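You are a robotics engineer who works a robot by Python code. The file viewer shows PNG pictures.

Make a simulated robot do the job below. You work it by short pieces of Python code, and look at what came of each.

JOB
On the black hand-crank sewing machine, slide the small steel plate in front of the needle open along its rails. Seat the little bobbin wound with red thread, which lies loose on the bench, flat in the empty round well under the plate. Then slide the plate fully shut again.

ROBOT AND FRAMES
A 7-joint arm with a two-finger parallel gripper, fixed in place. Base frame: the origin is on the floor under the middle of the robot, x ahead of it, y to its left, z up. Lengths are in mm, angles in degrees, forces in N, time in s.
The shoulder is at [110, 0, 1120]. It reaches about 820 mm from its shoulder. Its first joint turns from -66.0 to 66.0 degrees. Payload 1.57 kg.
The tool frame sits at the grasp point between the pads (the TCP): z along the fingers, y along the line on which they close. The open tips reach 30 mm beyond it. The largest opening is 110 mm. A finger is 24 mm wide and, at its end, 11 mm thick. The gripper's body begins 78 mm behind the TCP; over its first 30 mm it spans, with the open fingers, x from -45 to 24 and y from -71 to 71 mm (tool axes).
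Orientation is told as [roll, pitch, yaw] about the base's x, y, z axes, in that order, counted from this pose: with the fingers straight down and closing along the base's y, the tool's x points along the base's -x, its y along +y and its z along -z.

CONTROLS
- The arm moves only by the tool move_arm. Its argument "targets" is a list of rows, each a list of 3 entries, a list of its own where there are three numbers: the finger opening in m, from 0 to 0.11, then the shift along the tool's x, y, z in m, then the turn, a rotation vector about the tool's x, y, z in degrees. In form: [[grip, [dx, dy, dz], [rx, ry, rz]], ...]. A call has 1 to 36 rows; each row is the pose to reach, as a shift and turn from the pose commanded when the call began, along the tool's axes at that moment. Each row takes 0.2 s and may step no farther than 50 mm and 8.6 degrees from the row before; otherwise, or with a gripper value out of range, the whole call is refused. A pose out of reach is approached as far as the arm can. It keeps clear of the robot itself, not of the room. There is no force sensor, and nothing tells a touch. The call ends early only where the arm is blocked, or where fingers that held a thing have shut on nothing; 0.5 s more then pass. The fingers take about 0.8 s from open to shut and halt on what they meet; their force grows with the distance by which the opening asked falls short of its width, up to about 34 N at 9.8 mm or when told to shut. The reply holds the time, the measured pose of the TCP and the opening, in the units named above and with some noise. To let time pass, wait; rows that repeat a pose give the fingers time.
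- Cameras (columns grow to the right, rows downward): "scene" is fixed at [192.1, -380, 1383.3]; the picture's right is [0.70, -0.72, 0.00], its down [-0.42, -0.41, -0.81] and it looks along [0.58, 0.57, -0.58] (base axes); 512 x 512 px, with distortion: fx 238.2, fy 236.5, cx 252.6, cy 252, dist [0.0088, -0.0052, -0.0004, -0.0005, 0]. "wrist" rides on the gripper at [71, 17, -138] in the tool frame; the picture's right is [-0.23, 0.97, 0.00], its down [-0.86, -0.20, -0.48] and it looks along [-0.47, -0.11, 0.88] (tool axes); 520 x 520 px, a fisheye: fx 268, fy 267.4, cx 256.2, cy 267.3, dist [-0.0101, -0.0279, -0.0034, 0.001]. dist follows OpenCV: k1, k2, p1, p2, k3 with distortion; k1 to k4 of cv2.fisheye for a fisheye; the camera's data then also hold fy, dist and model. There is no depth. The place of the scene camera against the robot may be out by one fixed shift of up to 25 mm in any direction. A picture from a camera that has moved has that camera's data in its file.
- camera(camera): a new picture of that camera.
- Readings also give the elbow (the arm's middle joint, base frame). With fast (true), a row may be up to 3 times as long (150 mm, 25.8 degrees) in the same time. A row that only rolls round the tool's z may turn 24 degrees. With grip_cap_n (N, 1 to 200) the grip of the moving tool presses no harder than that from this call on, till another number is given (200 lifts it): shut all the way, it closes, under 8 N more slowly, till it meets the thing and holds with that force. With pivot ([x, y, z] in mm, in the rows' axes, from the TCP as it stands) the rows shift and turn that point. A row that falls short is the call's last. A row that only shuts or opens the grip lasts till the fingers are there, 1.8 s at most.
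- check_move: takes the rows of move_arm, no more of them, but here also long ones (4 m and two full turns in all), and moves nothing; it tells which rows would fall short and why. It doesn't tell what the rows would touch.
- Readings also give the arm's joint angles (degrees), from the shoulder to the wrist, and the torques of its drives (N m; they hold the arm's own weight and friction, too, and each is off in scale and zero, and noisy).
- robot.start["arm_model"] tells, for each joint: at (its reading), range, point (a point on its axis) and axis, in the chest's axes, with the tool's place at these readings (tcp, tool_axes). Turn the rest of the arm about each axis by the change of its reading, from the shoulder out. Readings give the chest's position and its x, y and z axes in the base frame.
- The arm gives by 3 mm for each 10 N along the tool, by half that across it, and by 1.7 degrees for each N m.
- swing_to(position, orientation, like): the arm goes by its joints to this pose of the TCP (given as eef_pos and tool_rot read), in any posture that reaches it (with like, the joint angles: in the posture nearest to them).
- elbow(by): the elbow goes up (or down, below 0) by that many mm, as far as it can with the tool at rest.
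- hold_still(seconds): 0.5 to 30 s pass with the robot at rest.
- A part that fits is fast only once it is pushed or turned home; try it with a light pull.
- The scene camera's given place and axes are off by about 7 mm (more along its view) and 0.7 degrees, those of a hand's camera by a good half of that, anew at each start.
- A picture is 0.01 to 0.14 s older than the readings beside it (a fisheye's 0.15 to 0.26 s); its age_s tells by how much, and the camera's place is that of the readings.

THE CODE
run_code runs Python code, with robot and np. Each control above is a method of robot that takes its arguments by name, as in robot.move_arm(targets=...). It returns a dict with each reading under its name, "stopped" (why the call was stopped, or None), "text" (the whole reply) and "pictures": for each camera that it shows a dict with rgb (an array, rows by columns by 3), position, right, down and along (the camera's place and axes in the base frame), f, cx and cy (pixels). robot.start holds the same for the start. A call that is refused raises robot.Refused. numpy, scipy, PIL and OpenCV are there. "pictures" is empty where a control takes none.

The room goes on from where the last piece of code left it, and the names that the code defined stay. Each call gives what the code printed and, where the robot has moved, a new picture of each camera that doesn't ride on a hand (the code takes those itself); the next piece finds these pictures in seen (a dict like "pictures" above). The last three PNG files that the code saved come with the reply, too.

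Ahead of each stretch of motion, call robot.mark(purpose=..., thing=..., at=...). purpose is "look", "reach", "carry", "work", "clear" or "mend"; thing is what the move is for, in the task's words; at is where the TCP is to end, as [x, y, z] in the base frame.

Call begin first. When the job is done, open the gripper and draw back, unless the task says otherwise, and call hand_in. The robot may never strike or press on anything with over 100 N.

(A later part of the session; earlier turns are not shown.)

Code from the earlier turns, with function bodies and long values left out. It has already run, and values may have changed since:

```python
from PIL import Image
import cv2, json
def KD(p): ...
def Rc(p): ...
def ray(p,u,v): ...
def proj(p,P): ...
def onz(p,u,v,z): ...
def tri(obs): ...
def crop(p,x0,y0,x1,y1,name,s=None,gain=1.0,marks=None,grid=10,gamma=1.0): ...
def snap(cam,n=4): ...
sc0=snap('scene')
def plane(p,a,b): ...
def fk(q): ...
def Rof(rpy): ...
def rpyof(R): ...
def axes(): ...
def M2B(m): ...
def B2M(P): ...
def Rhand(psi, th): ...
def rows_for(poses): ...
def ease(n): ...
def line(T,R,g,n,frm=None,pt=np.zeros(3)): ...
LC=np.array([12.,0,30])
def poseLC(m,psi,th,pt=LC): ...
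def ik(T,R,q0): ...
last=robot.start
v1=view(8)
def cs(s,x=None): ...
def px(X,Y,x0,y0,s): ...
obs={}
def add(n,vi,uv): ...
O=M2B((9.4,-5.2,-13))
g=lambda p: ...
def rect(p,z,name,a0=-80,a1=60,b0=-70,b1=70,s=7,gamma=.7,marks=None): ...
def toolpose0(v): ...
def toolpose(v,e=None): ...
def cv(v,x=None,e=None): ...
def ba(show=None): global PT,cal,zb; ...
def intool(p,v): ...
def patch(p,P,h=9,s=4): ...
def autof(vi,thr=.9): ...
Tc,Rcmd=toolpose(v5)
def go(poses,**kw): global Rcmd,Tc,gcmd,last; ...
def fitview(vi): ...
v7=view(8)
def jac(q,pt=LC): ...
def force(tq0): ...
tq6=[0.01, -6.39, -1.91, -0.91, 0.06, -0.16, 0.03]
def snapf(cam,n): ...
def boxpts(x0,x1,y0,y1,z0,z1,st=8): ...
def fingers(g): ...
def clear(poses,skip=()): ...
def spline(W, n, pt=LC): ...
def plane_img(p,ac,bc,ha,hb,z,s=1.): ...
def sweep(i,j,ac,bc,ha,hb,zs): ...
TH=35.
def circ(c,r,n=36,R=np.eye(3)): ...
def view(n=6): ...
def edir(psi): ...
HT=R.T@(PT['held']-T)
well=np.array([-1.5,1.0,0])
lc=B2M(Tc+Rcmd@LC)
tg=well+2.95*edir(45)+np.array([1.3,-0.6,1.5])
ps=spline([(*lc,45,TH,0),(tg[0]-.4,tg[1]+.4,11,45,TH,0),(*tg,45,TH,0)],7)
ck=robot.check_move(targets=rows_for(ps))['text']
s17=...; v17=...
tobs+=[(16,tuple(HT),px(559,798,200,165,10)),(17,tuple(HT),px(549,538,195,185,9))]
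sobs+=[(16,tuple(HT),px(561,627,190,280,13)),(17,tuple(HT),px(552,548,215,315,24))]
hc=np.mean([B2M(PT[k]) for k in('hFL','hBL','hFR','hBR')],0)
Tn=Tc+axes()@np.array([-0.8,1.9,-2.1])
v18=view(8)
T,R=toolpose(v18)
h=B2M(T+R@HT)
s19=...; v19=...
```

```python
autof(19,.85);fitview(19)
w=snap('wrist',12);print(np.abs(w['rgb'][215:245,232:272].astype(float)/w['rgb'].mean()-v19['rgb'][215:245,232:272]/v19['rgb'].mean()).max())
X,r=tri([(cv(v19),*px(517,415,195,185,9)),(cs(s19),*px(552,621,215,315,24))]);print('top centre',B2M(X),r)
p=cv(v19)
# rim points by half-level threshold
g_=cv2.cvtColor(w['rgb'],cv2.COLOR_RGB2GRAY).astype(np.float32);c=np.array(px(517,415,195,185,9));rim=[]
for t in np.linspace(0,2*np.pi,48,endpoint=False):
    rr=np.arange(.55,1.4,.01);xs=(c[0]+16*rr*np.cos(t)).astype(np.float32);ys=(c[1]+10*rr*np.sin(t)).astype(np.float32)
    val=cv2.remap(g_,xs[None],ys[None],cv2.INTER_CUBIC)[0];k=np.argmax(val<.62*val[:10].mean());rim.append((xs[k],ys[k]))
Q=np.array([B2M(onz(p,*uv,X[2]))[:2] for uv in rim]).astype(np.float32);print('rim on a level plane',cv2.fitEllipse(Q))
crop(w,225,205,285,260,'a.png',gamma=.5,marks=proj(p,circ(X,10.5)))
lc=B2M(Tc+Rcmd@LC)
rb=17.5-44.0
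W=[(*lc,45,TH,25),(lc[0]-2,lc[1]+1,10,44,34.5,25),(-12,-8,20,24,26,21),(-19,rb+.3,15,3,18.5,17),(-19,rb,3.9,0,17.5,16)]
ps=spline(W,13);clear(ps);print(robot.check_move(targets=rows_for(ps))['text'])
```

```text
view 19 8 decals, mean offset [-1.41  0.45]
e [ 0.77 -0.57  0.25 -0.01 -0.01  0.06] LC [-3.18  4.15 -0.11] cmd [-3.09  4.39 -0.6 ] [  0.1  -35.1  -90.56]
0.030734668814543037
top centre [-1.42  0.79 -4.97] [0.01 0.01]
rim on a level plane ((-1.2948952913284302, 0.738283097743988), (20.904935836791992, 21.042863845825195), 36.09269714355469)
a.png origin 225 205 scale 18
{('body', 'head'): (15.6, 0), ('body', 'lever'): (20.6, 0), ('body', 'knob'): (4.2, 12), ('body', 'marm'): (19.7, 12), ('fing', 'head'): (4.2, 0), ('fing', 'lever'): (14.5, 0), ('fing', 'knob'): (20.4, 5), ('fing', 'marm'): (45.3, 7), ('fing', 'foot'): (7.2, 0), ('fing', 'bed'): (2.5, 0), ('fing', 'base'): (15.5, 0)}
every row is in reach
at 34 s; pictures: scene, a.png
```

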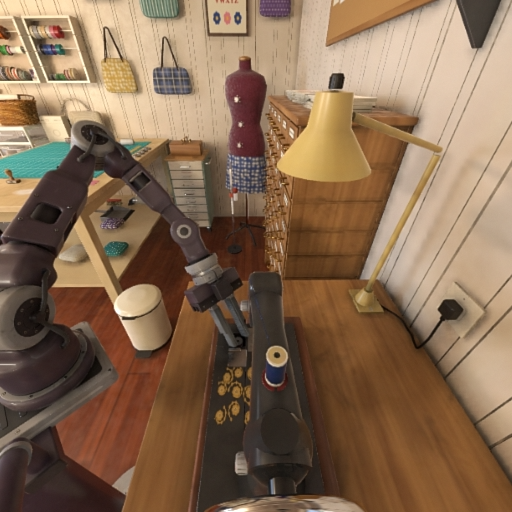

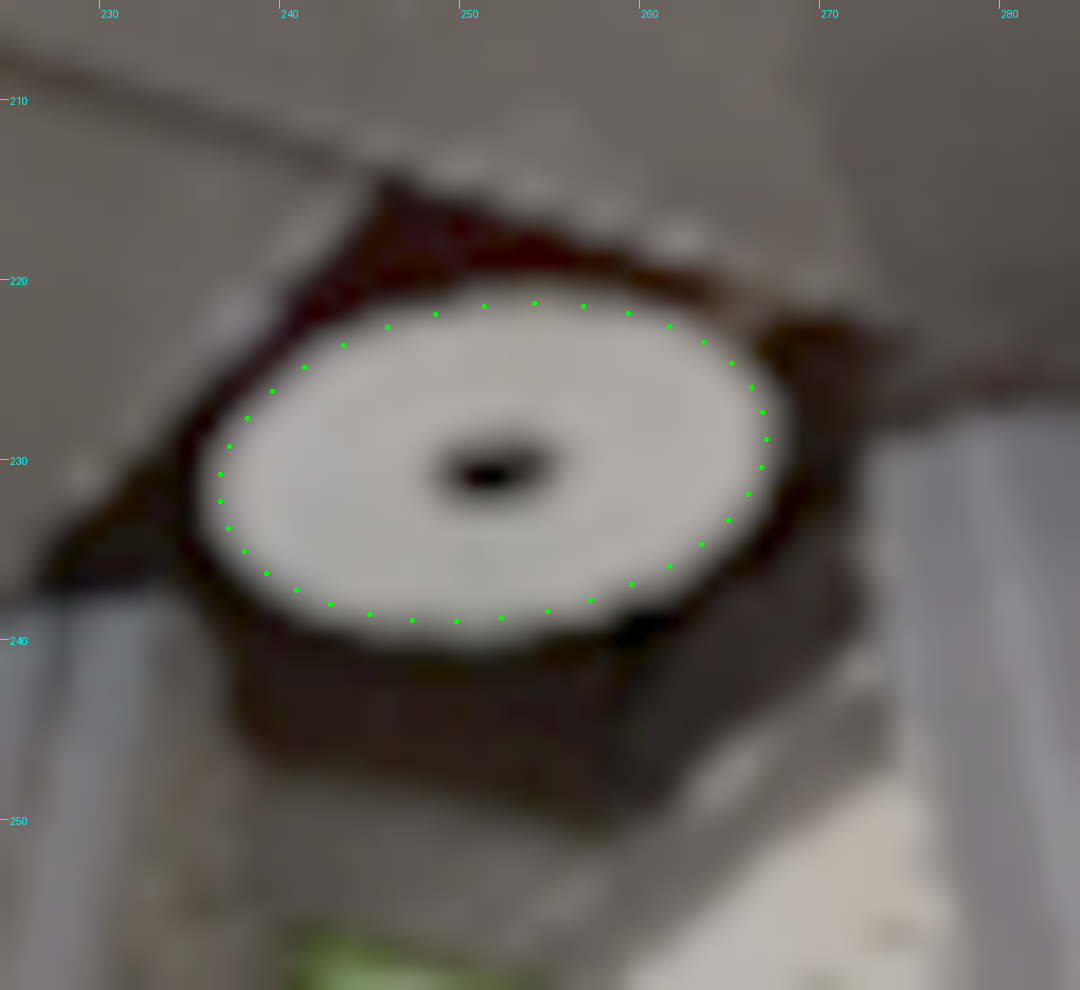

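```python
W=[(*lc,45,TH,25),(lc[0]-2,lc[1]+1,10,44,34.5,25),(-12,-8,20,24,26.5,21),(-19.3,rb+.3,15,3,19,18),(-19.3,rb,3.9,0,18,18)]
ps=spline(W,13);clear(ps);ck=robot.check_move(targets=rows_for(ps))['text'];print(ck)
if ck.startswith('every'):
    robot.mark(purpose='reach',thing='rib of the small steel plate',at=ps[-1][0].tolist())
    go(ps)
    v20=view(8);autof(20,.95);fitview(20);tq20=last['joint torques']
    crop(v20,195,190,335,300,'a.png',gamma=.6)
```

```text
{('body', 'head'): (15.6, 0), ('body', 'lever'): (20.5, 0), ('body', 'knob'): (5.6, 12), ('body', 'marm'): (21.1, 12), ('fing', 'head'): (4.2, 0), ('fing', 'lever'): (14.5, 0), ('fing', 'knob'): (20.9, 5), ('fing', 'marm'): (46.2, 6), ('fing', 'foot'): (7.2, 0), ('fing', 'bed'): (2.5, 0), ('fing', 'base'): (15.5, 0)}
every row is in reach
time_s: 37.2
eef_pos: [370.1, -148.8, 937.2]
tool_rot: [-0.2, -18.1, -45.5]
finger_gap: 19.4
joint angles: [1.4, 30.6, -15.0, 146.5, 10.4, -11.8, 21.8]
joint torques: [0.05, -6.45, -1.34, -0.57, -0.07, -0.37, -0.02]
elbow: [302.6, -11.3, 1398.3]
stopped None | cmd [ 369.89 -148.59  937.44] [  0.  -18.  -45.7]
view 20 eef [ 370.1 -148.8  937.2] cam [ 367.45 -148.14  936.97] fk [ 368.95 -148.15  937.4 ]
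view 20 11 decals, mean offset [2.2  0.29]
e [-1.43  0.42 -0.62  0.03  0.   -0.09] LC [-21.17 -27.74   3.06] cmd [-19.3 -26.5   3.9] [ -0.17 -18.08 -45.67]
a.png origin 195 190 scale 7
at 37 s; pictures: scene, a.png
```

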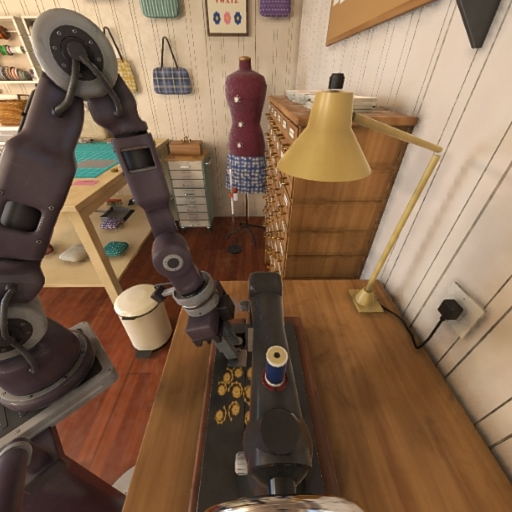

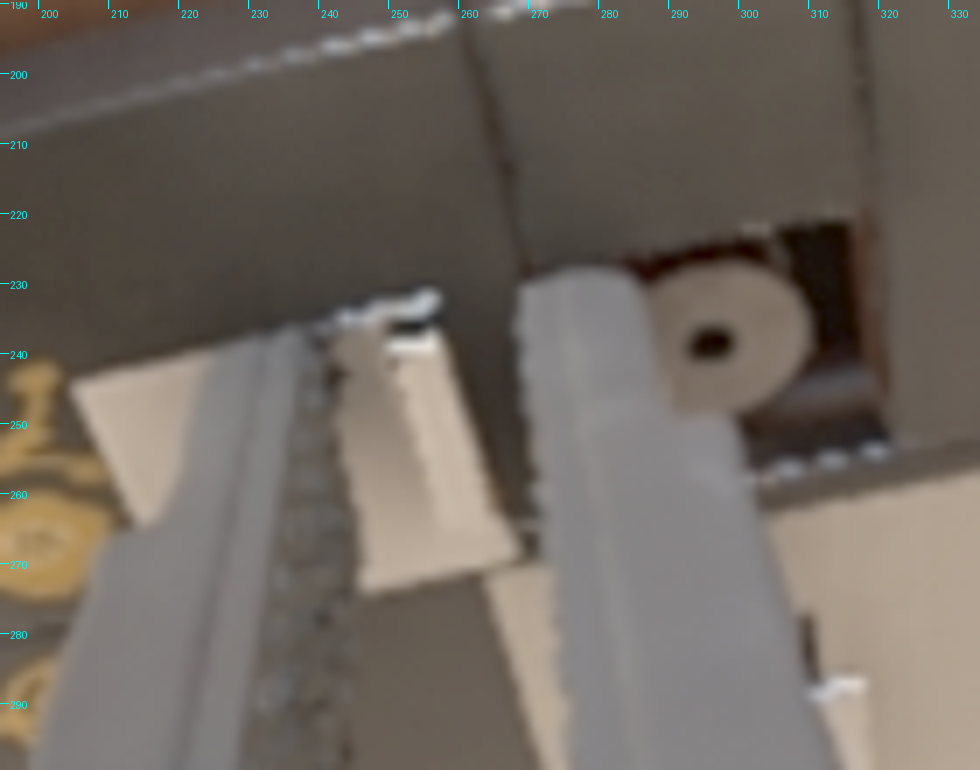

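```python
print('bobbin',B2M(onz(cv(v20),*px(711,343,195,190,7),O[2]-5)))
Ts,Rs=poseLC((-19.3,21.3,3.9),0,18)
ps=[(Tc,Rcmd,0)]+line(Ts,Rs,0,10,frm=(Tc,Rcmd,0));clear(ps)
ck=robot.check_move(targets=rows_for(ps))['text'];print(ck)
if ck.startswith('every'):
    robot.mark(purpose='work',thing='slide the small steel plate fully shut',at=Ts.tolist())
    go(ps,grip_cap_n=14);print('force',force(tq6))
    v21=view(8);autof(21,.95);fitview(21)
    rect(cv(v21),2,'a.png',a0=-40,a1=40,b0=-50,b1=50,s=10)
    rect(cv(v7),2,'b.png',a0=-40,a1=40,b0=-50,b1=50,s=10)
```

```text
bobbin [-2.    0.44 -5.  ]
{('body', 'head'): (21.1, 10), ('body', 'lever'): (29.1, 10), ('body', 'knob'): (5.6, 10), ('body', 'marm'): (21.1, 9), ('fing', 'head'): (27.2, 0), ('fing', 'lever'): (34.0, 10), ('fing', 'knob'): (31.0, 10), ('fing', 'foot'): (30.5, 10), ('fing', 'bed'): (2.9, 10), ('fing', 'base'): (15.9, 10)}
every row is in reach
time_s: 40.8
eef_pos: [402.2, -117.0, 937.1]
tool_rot: [-0.8, -17.8, -45.6]
finger_gap: 5.4
joint angles: [-11.7, 32.9, -20.4, 140.3, 15.9, -4.7, 25.3]
joint torques: [-2.05, -7.17, 0.77, -3.85, -0.23, -1.55, 0.25]
elbow: [311.3, 31.7, 1390.5]
stopped None | cmd [ 404.1  -115.2   937.44] [  0.  -18.  -45.7]
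force [ 1.67  8.43 -3.78]
view 21 eef [ 402.2 -117.   937.1] cam [ 400.79 -115.78  937.44] fk [ 400.8  -115.34  937.01]
view 21 14 decals, mean offset [1.27 0.52]
e [-1.14  0.04 -0.25  0.03  0.01 -0.04] LC [-21.43  17.5    3.36] cmd [-19.3  21.3   3.9] [ -0.79 -17.76 -45.62]
at 41 s; pictures: scene, a.png, b.png
```

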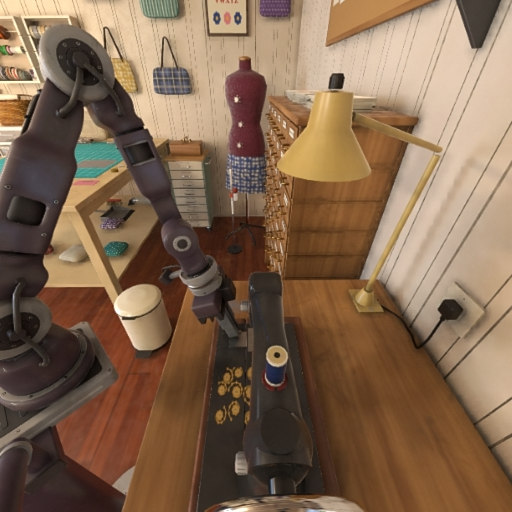

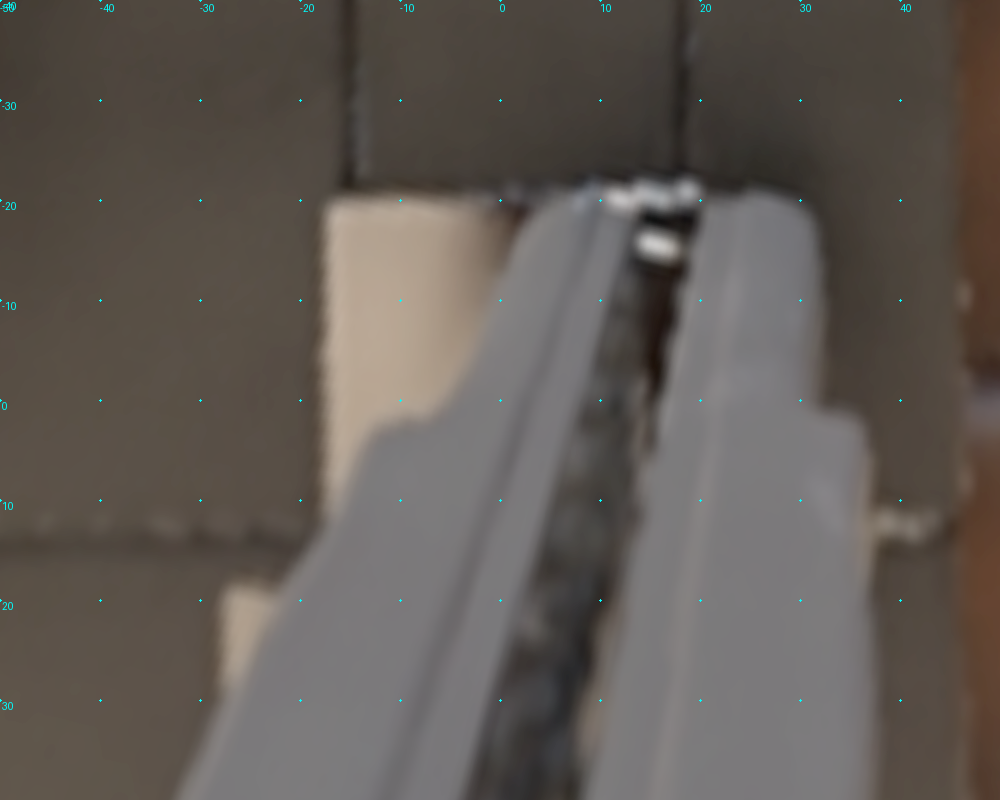

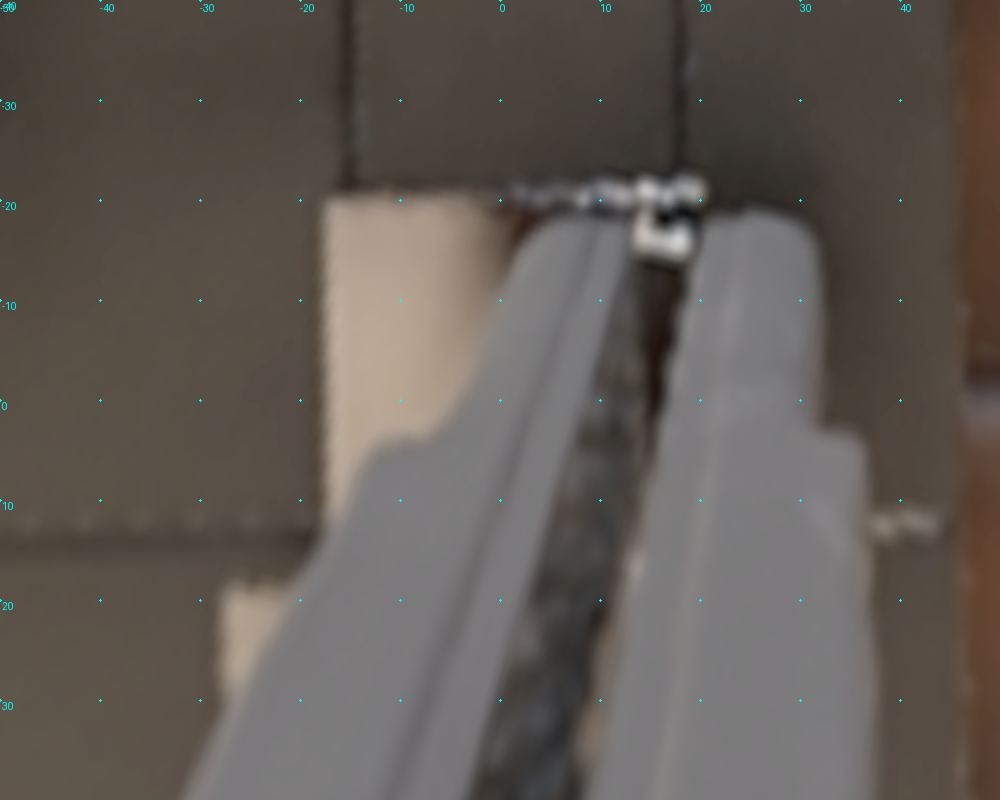

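```python
W=[(-19.3,21.3,3.9,0,18,24),(-22,22,22,0,17.5,26),(-42,45,80,-4,13,50),(-62,85,140,-10,8,70)]
ps=[(Tc,Rcmd,24.)]+spline(W,8);clear(ps)
ck=robot.check_move(targets=rows_for(ps))['text'];print(ck)
if ck.startswith('every'):
    robot.mark(purpose='clear',thing='small steel plate',at=ps[-1][0].tolist())
    go(ps)
    v22=view(12);autof(22,.85);fitview(22);s22=snap('scene',12)
    rect(cs(s22),1,'t1.png',a0=-40,a1=40,b0=-50,b1=50,s=6);rect(cs(sc0),1,'t2.png',a0=-40,a1=40,b0=-50,b1=50,s=6)
    rect(cv(v22),1,'t3.png',a0=-40,a1=40,b0=-50,b1=50,s=6);rect(cv(v1),1,'t4.png',a0=-40,a1=40,b0=-50,b1=50,s=6)
    ims=[np.array(Image.open(f't{i}.png')) for i in(1,2,3,4)]
    Image.fromarray(np.vstack([np.hstack(ims[:2]),np.hstack(ims[2:])])).save('a.png')
    crop(v22,0,0,520,520,'b.png',s=2,grid=50)
    Image.fromarray(np.hstack([s22['rgb'],sc0['rgb']])).save('c.png')
```

```text
{('body', 'head'): (21.1, 0), ('body', 'lever'): (29.1, 0), ('body', 'knob'): (5.6, 0), ('body', 'marm'): (21.1, 0), ('fing', 'head'): (24.3, 2), ('fing', 'lever'): (31.0, 2), ('fing', 'knob'): (25.0, 3), ('fing', 'marm'): (45.0, 4), ('fing', 'foot'): (30.5, 0), ('fing', 'bed'): (2.9, 0), ('fing', 'base'): (15.9, 0)}
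every row is in reach
time_s: 43.4
eef_pos: [423.3, -42.8, 1073.6]
tool_rot: [-0.1, -8.2, -35.8]
finger_gap: 70.2
joint angles: [-35.3, 13.0, -36.3, 120.8, 4.2, 42.1, 33.0]
joint torques: [0.55, -4.26, -0.84, -3.05, -0.42, -0.18, 0.01]
elbow: [196.2, 43.5, 1444.1]
stopped None | cmd [ 424.64  -43.12 1072.68] [ -0.   -8.  -35.7]
view 22 eef [ 423.3  -42.8 1073.6] cam [ 422.64  -42.79 1073.71] fk [ 423.64  -43.01 1072.56]
view 22 14 decals, mean offset [0.71 0.11]
e [-0.37  0.08 -0.16  0.03  0.01 -0.04] LC [-63.34  83.99 140.4 ] cmd [-62.  85. 140.] [ -0.08  -8.17 -35.84]
b.png origin 0 0 scale 2
at 43 s; pictures: scene, a.png, b.png, c.png
```

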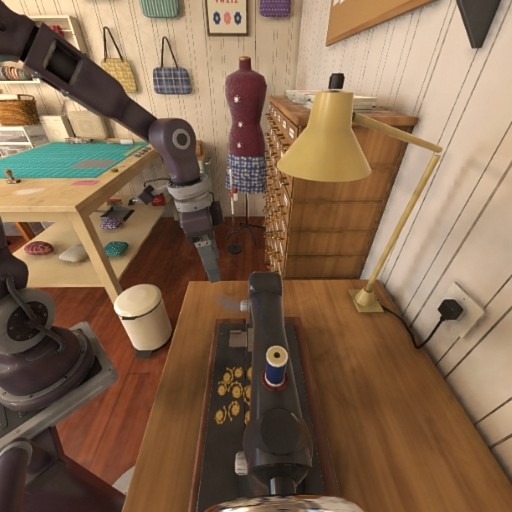

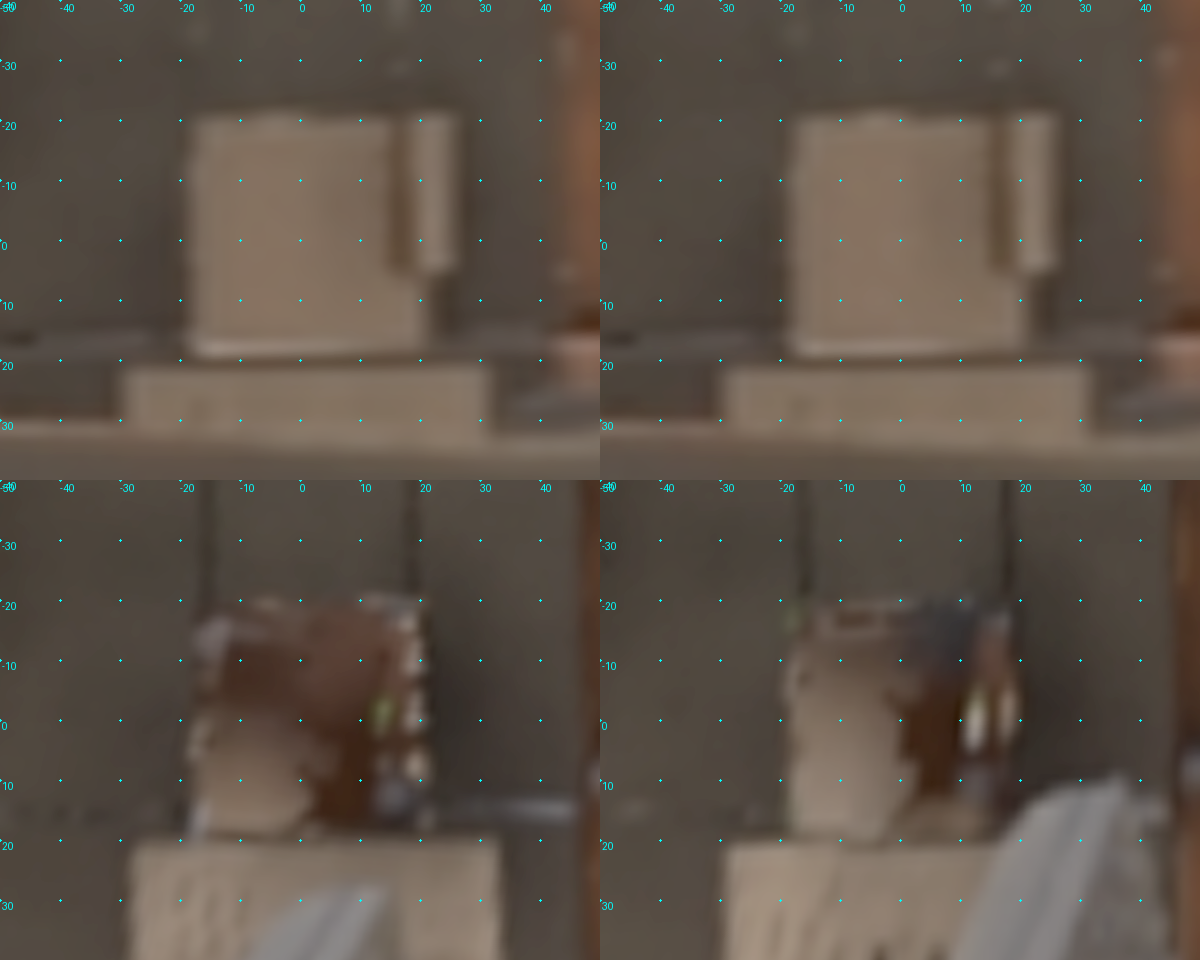

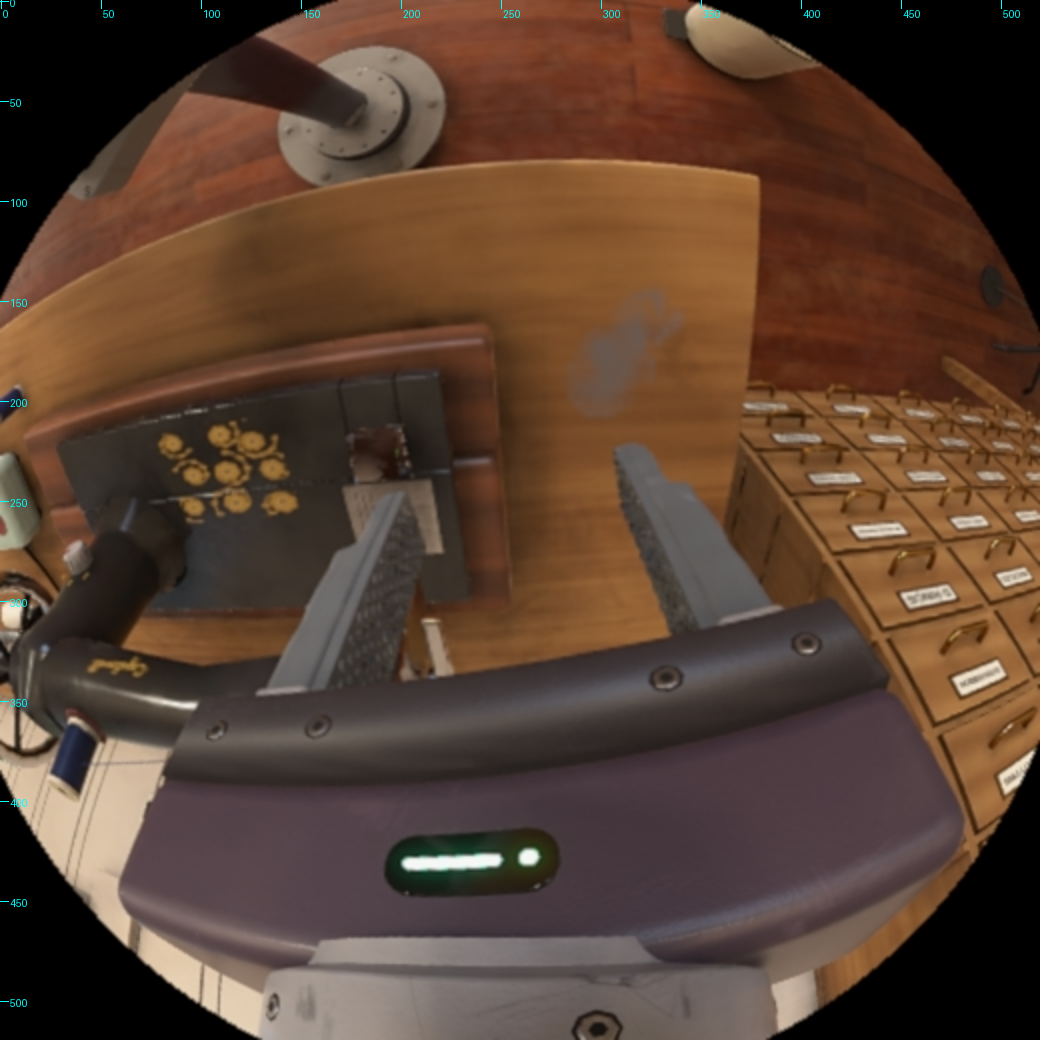

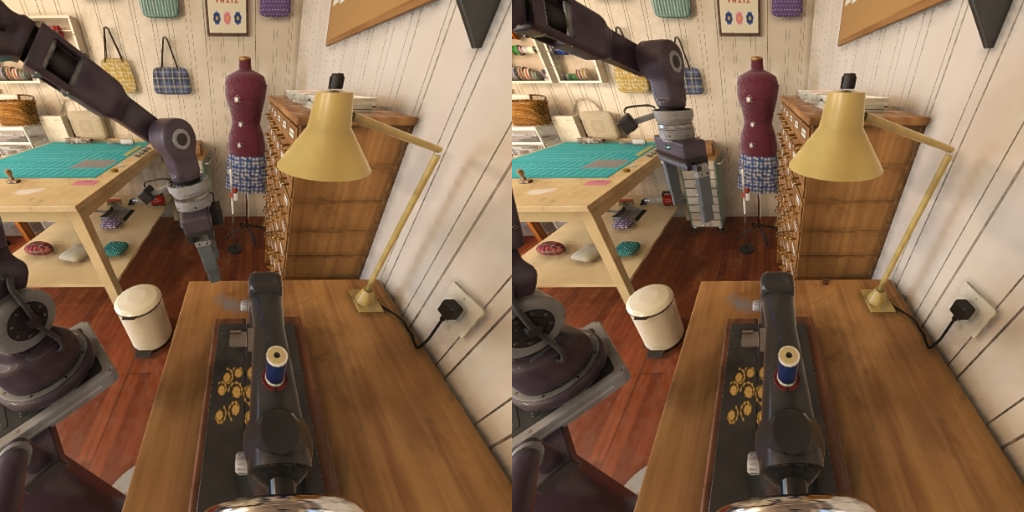

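Request:
hand_in()

```text
Handed in.
```

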